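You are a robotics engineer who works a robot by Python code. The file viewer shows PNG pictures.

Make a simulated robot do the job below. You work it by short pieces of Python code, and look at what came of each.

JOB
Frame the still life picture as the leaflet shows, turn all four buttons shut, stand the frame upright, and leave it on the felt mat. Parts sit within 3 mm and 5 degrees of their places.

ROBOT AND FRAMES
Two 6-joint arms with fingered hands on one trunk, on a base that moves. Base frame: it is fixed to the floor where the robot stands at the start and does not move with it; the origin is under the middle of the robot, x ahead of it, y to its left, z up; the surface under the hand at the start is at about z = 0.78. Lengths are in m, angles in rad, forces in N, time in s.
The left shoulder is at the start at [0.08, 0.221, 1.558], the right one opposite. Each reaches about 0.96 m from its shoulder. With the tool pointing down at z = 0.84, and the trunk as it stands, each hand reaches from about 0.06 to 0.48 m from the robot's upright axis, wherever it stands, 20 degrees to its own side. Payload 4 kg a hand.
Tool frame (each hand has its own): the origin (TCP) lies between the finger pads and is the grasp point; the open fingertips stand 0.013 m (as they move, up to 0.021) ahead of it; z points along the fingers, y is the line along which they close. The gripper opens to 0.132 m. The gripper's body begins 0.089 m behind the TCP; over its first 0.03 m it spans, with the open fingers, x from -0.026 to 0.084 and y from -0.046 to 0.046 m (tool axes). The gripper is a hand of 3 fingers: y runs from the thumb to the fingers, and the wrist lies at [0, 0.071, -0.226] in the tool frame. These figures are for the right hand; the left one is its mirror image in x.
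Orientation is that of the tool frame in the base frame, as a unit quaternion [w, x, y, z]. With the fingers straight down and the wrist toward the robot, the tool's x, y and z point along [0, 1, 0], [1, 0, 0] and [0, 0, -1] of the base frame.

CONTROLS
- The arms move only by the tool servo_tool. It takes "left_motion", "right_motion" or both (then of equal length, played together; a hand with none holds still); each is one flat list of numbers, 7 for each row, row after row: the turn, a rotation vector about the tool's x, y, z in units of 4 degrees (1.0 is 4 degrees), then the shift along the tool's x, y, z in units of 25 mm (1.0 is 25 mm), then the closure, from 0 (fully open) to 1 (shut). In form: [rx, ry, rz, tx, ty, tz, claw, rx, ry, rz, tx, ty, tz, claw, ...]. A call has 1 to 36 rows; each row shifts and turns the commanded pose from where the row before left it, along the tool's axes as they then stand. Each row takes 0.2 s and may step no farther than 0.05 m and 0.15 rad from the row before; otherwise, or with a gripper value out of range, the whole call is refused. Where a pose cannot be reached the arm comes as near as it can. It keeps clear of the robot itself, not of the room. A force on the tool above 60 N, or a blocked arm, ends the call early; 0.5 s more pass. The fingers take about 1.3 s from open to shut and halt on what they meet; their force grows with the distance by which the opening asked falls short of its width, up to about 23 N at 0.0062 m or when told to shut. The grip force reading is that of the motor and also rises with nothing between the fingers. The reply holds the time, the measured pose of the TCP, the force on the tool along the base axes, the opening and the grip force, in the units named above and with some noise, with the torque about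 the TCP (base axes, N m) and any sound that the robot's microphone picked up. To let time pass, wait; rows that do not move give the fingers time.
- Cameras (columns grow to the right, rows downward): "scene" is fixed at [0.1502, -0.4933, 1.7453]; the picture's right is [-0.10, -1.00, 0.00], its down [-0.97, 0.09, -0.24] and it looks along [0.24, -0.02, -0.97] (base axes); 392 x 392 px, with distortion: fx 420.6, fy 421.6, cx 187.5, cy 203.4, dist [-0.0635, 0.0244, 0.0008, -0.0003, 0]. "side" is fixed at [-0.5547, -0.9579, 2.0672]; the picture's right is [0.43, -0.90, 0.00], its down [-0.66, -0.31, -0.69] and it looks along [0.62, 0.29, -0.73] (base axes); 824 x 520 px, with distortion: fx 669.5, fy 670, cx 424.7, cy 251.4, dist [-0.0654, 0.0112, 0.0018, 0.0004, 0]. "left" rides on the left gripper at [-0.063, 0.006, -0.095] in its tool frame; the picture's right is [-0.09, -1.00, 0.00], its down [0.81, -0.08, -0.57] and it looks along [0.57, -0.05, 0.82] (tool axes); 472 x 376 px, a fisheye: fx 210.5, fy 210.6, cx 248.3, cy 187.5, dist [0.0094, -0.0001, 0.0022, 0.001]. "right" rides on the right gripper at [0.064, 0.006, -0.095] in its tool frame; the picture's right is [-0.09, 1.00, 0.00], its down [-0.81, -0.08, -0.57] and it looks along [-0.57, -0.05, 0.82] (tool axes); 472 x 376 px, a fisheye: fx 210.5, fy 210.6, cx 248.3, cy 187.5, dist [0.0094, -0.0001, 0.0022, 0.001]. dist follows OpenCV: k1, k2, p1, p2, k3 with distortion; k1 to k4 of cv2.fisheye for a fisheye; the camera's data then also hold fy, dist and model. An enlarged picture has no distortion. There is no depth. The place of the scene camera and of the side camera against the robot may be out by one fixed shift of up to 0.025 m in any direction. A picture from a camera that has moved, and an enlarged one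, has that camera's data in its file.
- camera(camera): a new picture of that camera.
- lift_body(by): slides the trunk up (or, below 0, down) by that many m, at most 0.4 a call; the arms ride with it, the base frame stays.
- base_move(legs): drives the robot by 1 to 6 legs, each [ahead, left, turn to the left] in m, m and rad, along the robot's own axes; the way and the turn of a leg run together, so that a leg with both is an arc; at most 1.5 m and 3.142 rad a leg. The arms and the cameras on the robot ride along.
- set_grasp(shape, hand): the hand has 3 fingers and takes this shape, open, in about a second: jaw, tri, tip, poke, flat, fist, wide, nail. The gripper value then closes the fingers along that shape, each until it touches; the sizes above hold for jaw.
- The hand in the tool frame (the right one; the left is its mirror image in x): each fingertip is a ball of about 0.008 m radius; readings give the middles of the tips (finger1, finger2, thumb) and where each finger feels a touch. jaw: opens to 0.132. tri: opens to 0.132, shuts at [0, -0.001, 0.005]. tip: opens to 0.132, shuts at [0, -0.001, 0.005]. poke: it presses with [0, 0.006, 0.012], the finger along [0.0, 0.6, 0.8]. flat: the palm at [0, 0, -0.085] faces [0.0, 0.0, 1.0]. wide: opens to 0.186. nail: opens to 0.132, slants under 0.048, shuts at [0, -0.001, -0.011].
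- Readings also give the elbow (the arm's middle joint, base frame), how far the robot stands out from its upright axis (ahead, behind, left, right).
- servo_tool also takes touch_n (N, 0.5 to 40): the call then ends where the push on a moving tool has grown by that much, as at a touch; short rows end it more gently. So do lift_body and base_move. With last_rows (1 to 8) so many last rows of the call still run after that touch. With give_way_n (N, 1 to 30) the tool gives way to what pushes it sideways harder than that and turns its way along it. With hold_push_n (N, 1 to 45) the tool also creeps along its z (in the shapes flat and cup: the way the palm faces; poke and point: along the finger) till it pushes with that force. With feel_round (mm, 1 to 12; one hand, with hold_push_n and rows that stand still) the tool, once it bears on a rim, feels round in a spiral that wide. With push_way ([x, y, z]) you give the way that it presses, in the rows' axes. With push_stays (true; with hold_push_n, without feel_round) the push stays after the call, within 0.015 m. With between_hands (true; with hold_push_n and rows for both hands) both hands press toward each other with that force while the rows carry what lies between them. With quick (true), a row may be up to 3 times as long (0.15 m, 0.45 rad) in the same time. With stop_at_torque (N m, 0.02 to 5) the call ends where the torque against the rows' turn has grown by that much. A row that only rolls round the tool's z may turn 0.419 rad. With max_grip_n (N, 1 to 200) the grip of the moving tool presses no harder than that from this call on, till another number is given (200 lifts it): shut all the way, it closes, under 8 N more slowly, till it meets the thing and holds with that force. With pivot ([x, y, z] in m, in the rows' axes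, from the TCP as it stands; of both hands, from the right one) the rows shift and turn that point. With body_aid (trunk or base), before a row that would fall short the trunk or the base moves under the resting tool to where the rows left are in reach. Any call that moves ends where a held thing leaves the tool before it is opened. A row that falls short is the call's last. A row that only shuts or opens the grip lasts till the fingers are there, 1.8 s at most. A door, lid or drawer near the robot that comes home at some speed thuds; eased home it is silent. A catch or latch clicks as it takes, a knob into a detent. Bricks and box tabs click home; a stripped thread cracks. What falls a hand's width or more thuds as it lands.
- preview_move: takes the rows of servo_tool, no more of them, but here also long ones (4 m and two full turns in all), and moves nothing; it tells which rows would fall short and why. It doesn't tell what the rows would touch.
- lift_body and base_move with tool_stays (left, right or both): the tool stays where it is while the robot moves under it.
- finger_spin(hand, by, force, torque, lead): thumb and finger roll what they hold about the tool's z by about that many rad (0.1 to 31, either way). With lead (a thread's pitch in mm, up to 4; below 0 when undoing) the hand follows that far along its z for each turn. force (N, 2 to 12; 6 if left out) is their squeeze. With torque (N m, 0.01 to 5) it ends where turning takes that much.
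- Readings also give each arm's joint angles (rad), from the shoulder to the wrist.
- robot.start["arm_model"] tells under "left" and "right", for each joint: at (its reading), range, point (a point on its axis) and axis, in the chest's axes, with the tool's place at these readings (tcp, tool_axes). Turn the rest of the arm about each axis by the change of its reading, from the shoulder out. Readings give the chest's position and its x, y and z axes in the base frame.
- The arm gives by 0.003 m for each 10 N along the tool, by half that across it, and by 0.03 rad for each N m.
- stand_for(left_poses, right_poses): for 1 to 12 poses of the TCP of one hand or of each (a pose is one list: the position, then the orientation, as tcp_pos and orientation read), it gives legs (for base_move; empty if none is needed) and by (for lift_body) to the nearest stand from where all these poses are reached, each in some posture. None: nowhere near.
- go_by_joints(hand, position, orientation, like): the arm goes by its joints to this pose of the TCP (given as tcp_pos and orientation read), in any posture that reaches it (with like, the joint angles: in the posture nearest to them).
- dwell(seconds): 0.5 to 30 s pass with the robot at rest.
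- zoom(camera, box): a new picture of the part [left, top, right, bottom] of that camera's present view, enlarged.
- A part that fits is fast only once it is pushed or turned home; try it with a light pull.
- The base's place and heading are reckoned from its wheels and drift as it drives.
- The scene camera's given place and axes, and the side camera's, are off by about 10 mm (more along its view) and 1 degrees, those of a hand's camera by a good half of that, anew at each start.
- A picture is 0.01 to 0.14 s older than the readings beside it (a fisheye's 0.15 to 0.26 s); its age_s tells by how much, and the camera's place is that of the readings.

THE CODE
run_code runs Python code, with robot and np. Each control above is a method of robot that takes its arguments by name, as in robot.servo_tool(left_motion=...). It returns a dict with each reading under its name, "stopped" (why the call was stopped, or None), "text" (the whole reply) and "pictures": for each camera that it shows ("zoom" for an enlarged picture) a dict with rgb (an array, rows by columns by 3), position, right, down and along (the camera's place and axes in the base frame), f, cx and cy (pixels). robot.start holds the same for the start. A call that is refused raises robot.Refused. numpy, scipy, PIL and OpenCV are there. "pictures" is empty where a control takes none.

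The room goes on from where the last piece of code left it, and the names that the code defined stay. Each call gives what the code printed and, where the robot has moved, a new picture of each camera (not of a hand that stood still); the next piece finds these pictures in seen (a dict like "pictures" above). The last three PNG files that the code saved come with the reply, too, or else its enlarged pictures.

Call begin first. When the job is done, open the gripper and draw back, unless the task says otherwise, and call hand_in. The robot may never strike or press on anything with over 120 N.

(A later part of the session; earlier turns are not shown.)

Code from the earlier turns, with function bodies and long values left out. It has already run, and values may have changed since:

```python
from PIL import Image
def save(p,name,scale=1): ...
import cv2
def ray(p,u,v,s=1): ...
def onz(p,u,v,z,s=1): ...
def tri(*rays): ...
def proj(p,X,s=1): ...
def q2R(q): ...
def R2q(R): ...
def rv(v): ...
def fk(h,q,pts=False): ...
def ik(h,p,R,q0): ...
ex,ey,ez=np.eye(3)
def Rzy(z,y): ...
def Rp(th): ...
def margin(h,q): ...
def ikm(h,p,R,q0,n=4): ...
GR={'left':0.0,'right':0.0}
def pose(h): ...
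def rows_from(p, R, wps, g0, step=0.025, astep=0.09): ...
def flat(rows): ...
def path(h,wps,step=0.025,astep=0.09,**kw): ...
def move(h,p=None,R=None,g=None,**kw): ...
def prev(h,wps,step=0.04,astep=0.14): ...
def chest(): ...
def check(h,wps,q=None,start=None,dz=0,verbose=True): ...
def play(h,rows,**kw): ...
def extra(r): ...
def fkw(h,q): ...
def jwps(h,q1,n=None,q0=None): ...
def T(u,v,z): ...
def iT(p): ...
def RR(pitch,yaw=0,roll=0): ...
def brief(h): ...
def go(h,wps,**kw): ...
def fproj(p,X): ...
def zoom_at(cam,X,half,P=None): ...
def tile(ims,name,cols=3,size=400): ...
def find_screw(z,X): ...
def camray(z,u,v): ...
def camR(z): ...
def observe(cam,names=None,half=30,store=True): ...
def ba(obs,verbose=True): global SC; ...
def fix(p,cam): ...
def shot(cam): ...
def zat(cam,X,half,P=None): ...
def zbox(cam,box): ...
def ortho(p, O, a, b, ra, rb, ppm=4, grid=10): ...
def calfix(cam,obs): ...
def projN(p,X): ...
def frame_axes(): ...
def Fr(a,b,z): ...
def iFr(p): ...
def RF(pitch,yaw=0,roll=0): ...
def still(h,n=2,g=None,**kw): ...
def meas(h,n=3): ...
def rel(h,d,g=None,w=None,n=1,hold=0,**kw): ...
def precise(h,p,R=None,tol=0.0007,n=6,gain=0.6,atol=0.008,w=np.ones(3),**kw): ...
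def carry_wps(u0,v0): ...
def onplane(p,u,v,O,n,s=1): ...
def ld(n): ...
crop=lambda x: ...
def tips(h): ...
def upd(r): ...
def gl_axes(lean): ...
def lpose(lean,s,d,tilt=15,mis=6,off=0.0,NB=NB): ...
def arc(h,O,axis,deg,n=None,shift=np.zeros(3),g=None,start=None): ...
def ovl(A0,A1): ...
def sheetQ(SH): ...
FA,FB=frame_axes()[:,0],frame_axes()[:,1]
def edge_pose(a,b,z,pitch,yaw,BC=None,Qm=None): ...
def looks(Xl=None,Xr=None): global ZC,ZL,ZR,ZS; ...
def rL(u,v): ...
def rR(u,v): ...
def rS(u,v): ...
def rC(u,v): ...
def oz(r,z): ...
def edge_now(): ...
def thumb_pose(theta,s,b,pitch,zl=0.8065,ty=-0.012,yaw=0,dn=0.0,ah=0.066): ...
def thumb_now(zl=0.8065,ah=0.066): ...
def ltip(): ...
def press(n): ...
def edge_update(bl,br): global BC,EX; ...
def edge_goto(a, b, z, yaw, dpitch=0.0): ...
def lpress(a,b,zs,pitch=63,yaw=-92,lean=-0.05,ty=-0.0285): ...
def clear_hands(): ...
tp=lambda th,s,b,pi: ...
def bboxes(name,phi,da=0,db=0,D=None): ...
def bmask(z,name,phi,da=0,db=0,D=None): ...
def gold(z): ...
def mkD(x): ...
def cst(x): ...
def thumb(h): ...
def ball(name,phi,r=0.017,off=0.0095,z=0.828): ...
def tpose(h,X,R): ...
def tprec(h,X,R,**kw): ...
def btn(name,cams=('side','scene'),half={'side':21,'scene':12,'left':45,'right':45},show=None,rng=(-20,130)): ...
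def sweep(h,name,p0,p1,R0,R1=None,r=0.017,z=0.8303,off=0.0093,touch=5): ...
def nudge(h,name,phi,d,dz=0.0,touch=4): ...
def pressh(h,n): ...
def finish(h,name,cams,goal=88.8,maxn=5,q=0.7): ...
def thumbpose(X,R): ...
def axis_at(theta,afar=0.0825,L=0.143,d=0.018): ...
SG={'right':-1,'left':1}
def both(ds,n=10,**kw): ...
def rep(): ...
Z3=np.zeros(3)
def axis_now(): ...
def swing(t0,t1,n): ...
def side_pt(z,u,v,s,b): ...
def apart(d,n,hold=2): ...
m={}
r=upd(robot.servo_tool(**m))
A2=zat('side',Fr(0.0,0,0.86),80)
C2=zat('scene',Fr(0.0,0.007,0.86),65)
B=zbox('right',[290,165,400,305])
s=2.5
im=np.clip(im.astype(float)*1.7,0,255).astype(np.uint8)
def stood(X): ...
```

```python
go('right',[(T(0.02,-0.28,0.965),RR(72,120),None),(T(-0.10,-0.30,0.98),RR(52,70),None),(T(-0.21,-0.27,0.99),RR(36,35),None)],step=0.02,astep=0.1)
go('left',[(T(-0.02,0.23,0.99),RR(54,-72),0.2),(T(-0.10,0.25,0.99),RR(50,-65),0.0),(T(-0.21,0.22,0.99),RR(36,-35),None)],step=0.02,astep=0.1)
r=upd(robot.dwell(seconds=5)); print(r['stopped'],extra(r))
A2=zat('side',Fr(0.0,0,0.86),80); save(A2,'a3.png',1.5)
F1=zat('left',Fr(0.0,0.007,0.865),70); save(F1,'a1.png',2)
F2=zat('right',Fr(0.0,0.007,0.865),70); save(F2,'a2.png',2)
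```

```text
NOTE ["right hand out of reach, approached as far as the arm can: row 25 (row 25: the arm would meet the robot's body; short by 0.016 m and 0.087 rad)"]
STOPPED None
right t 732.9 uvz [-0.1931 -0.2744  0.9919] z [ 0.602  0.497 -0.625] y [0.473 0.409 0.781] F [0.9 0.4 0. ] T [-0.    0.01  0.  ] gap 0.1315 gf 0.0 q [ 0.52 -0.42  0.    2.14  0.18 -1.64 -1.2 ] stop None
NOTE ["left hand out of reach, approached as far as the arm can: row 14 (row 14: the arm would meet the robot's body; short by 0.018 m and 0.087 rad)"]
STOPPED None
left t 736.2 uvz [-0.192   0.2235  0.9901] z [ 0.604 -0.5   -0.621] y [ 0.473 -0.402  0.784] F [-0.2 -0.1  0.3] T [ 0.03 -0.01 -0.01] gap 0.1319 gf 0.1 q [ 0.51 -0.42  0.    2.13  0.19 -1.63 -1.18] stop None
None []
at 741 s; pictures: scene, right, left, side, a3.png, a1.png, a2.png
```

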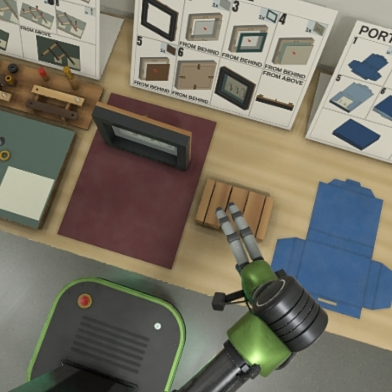

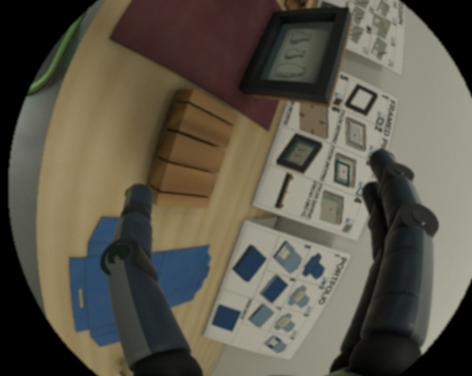

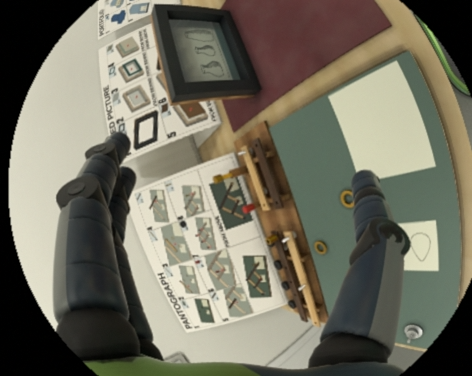

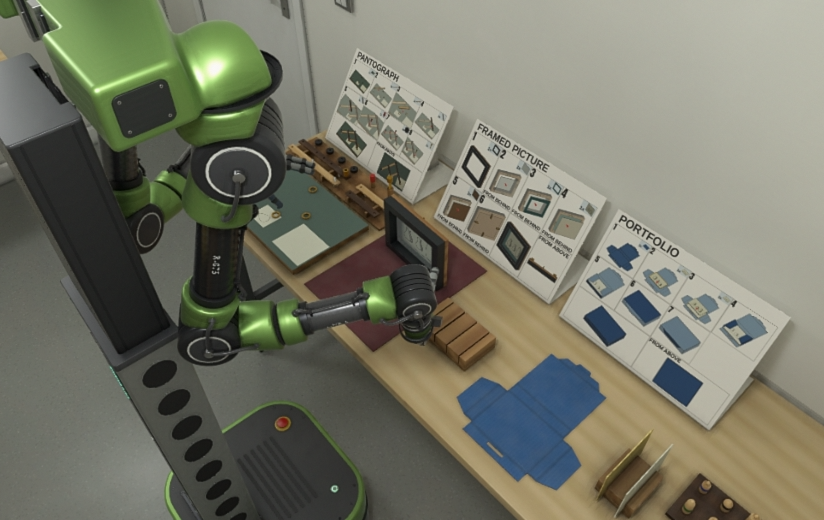

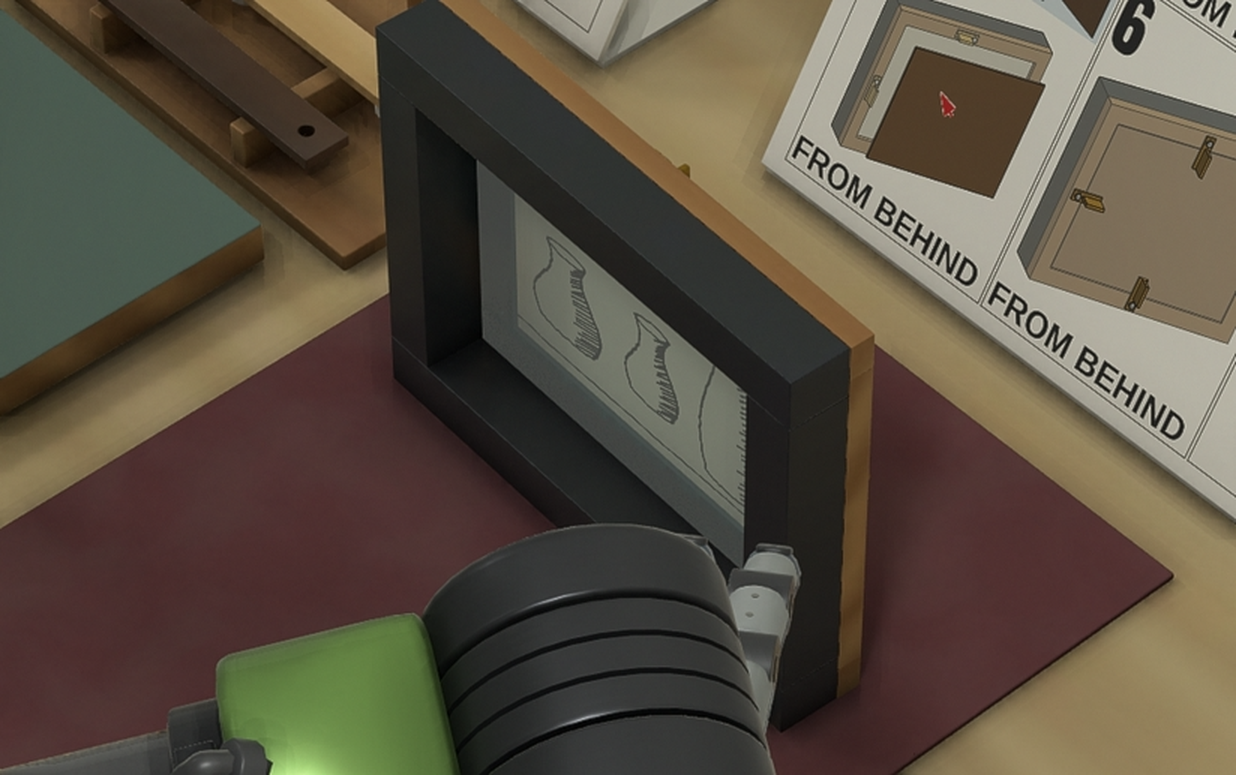

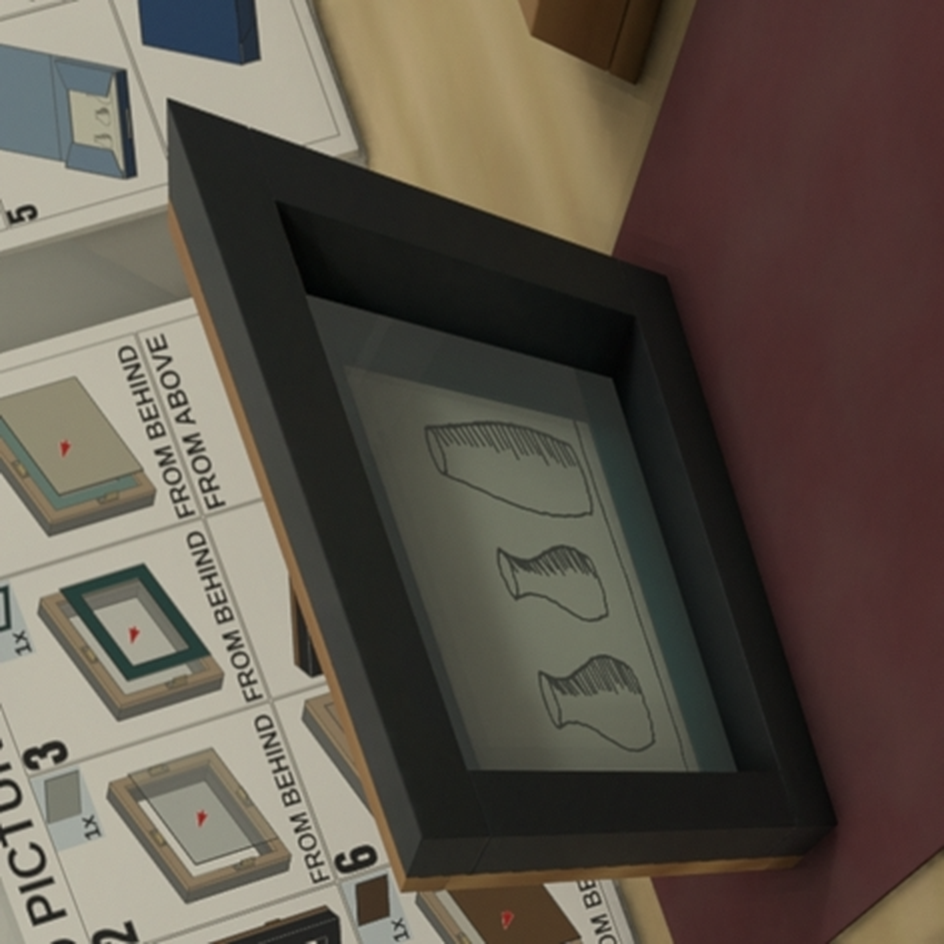

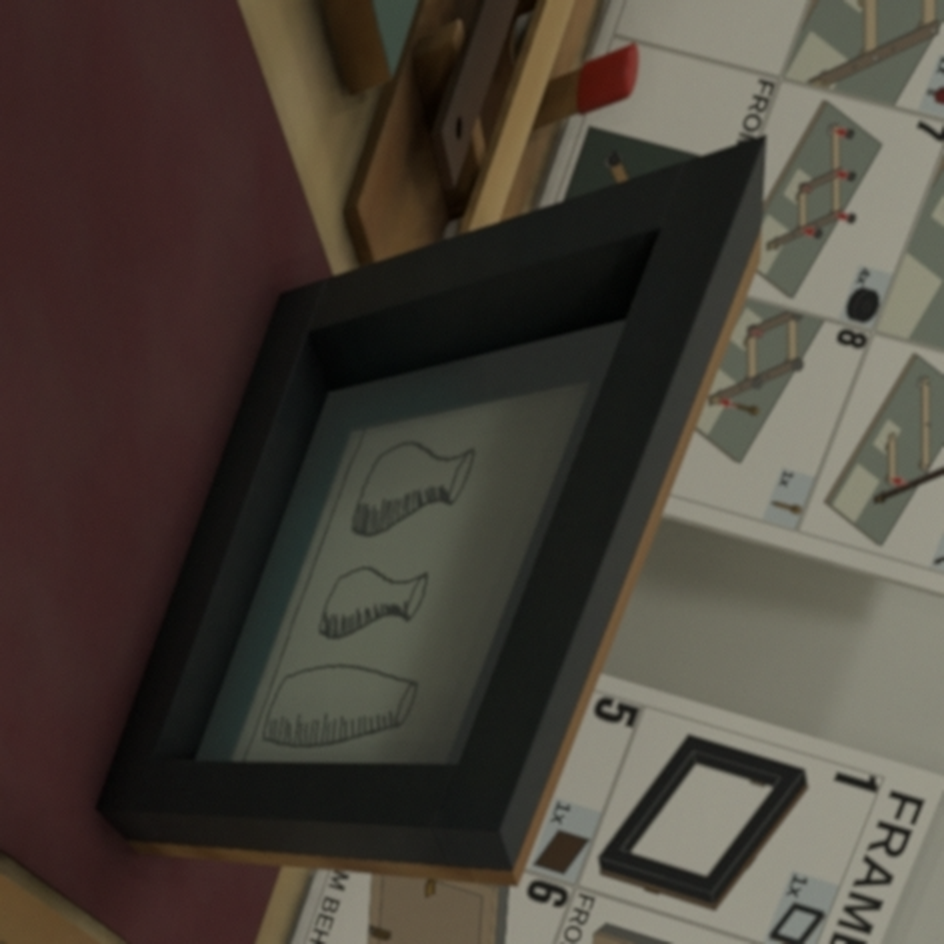

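```python
o=[]
for c in ('side','scene'):
    a=robot.start['pictures'][c]; b=robot.camera(camera=c)['pictures'][c]
    im=Image.fromarray(ovl(a,b).astype(np.uint8)); im=im.resize((int(im.width*(1.6 if c=='side' else 2.5)),int(im.height*(1.6 if c=='side' else 2.5))),Image.LANCZOS); im.save('cmp_'+c+'.png')
```

```text
at 741 s; pictures: cmp_side.png, cmp_scene.png
```

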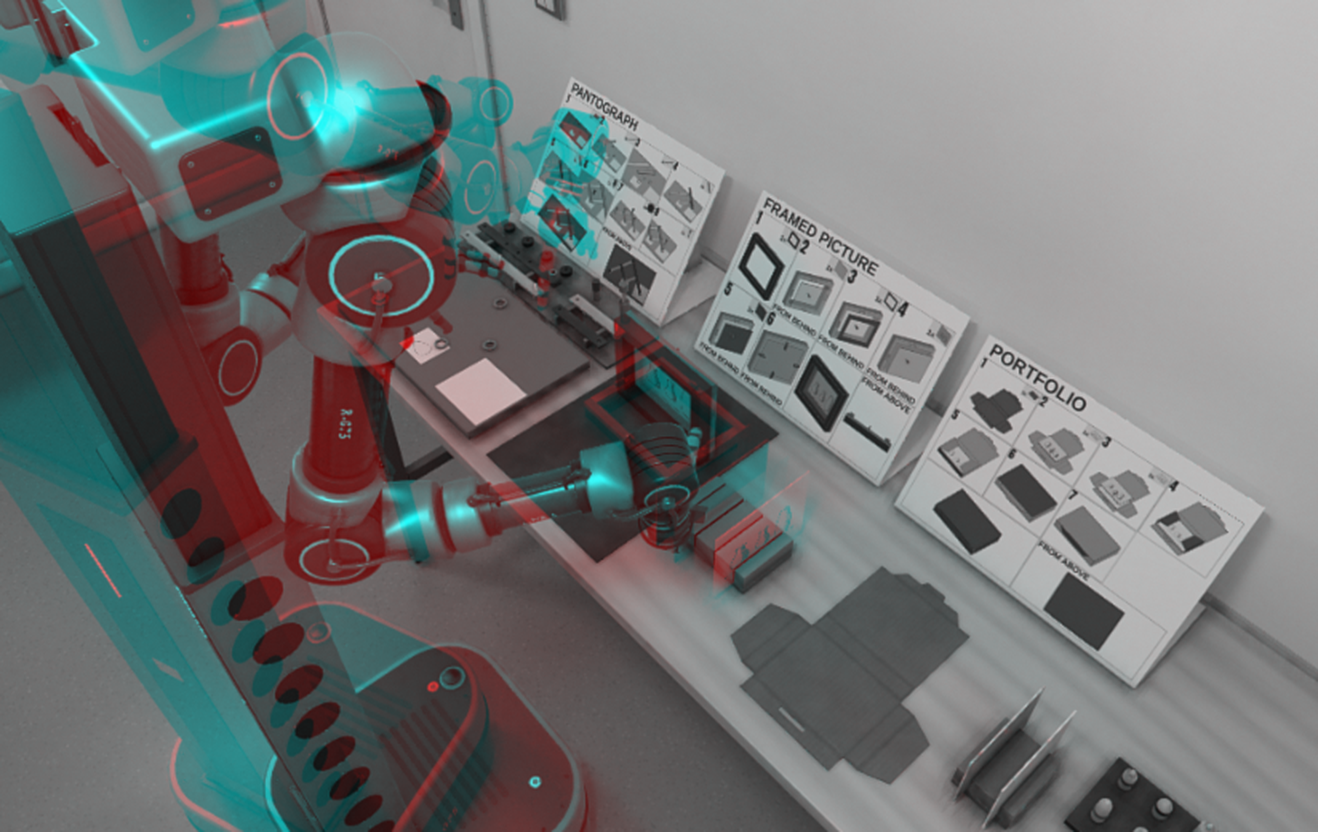

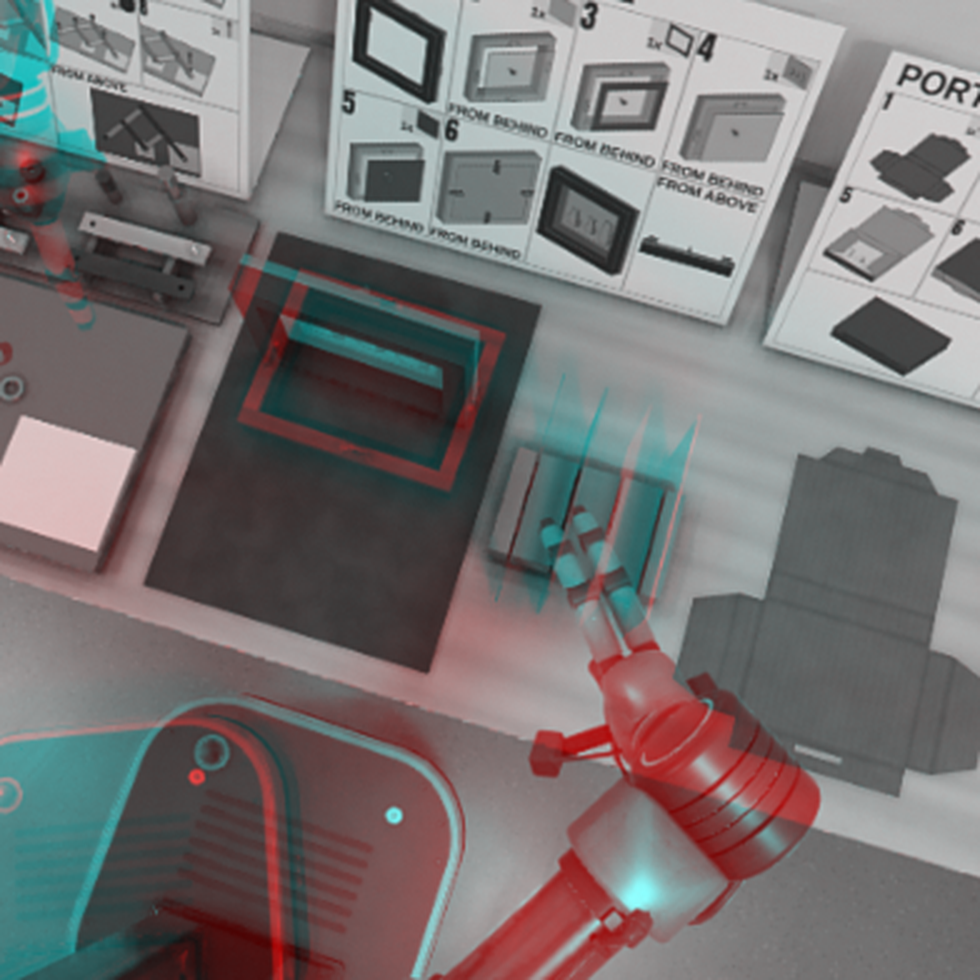

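Request:
hand_in()

```text
Handed in.
```

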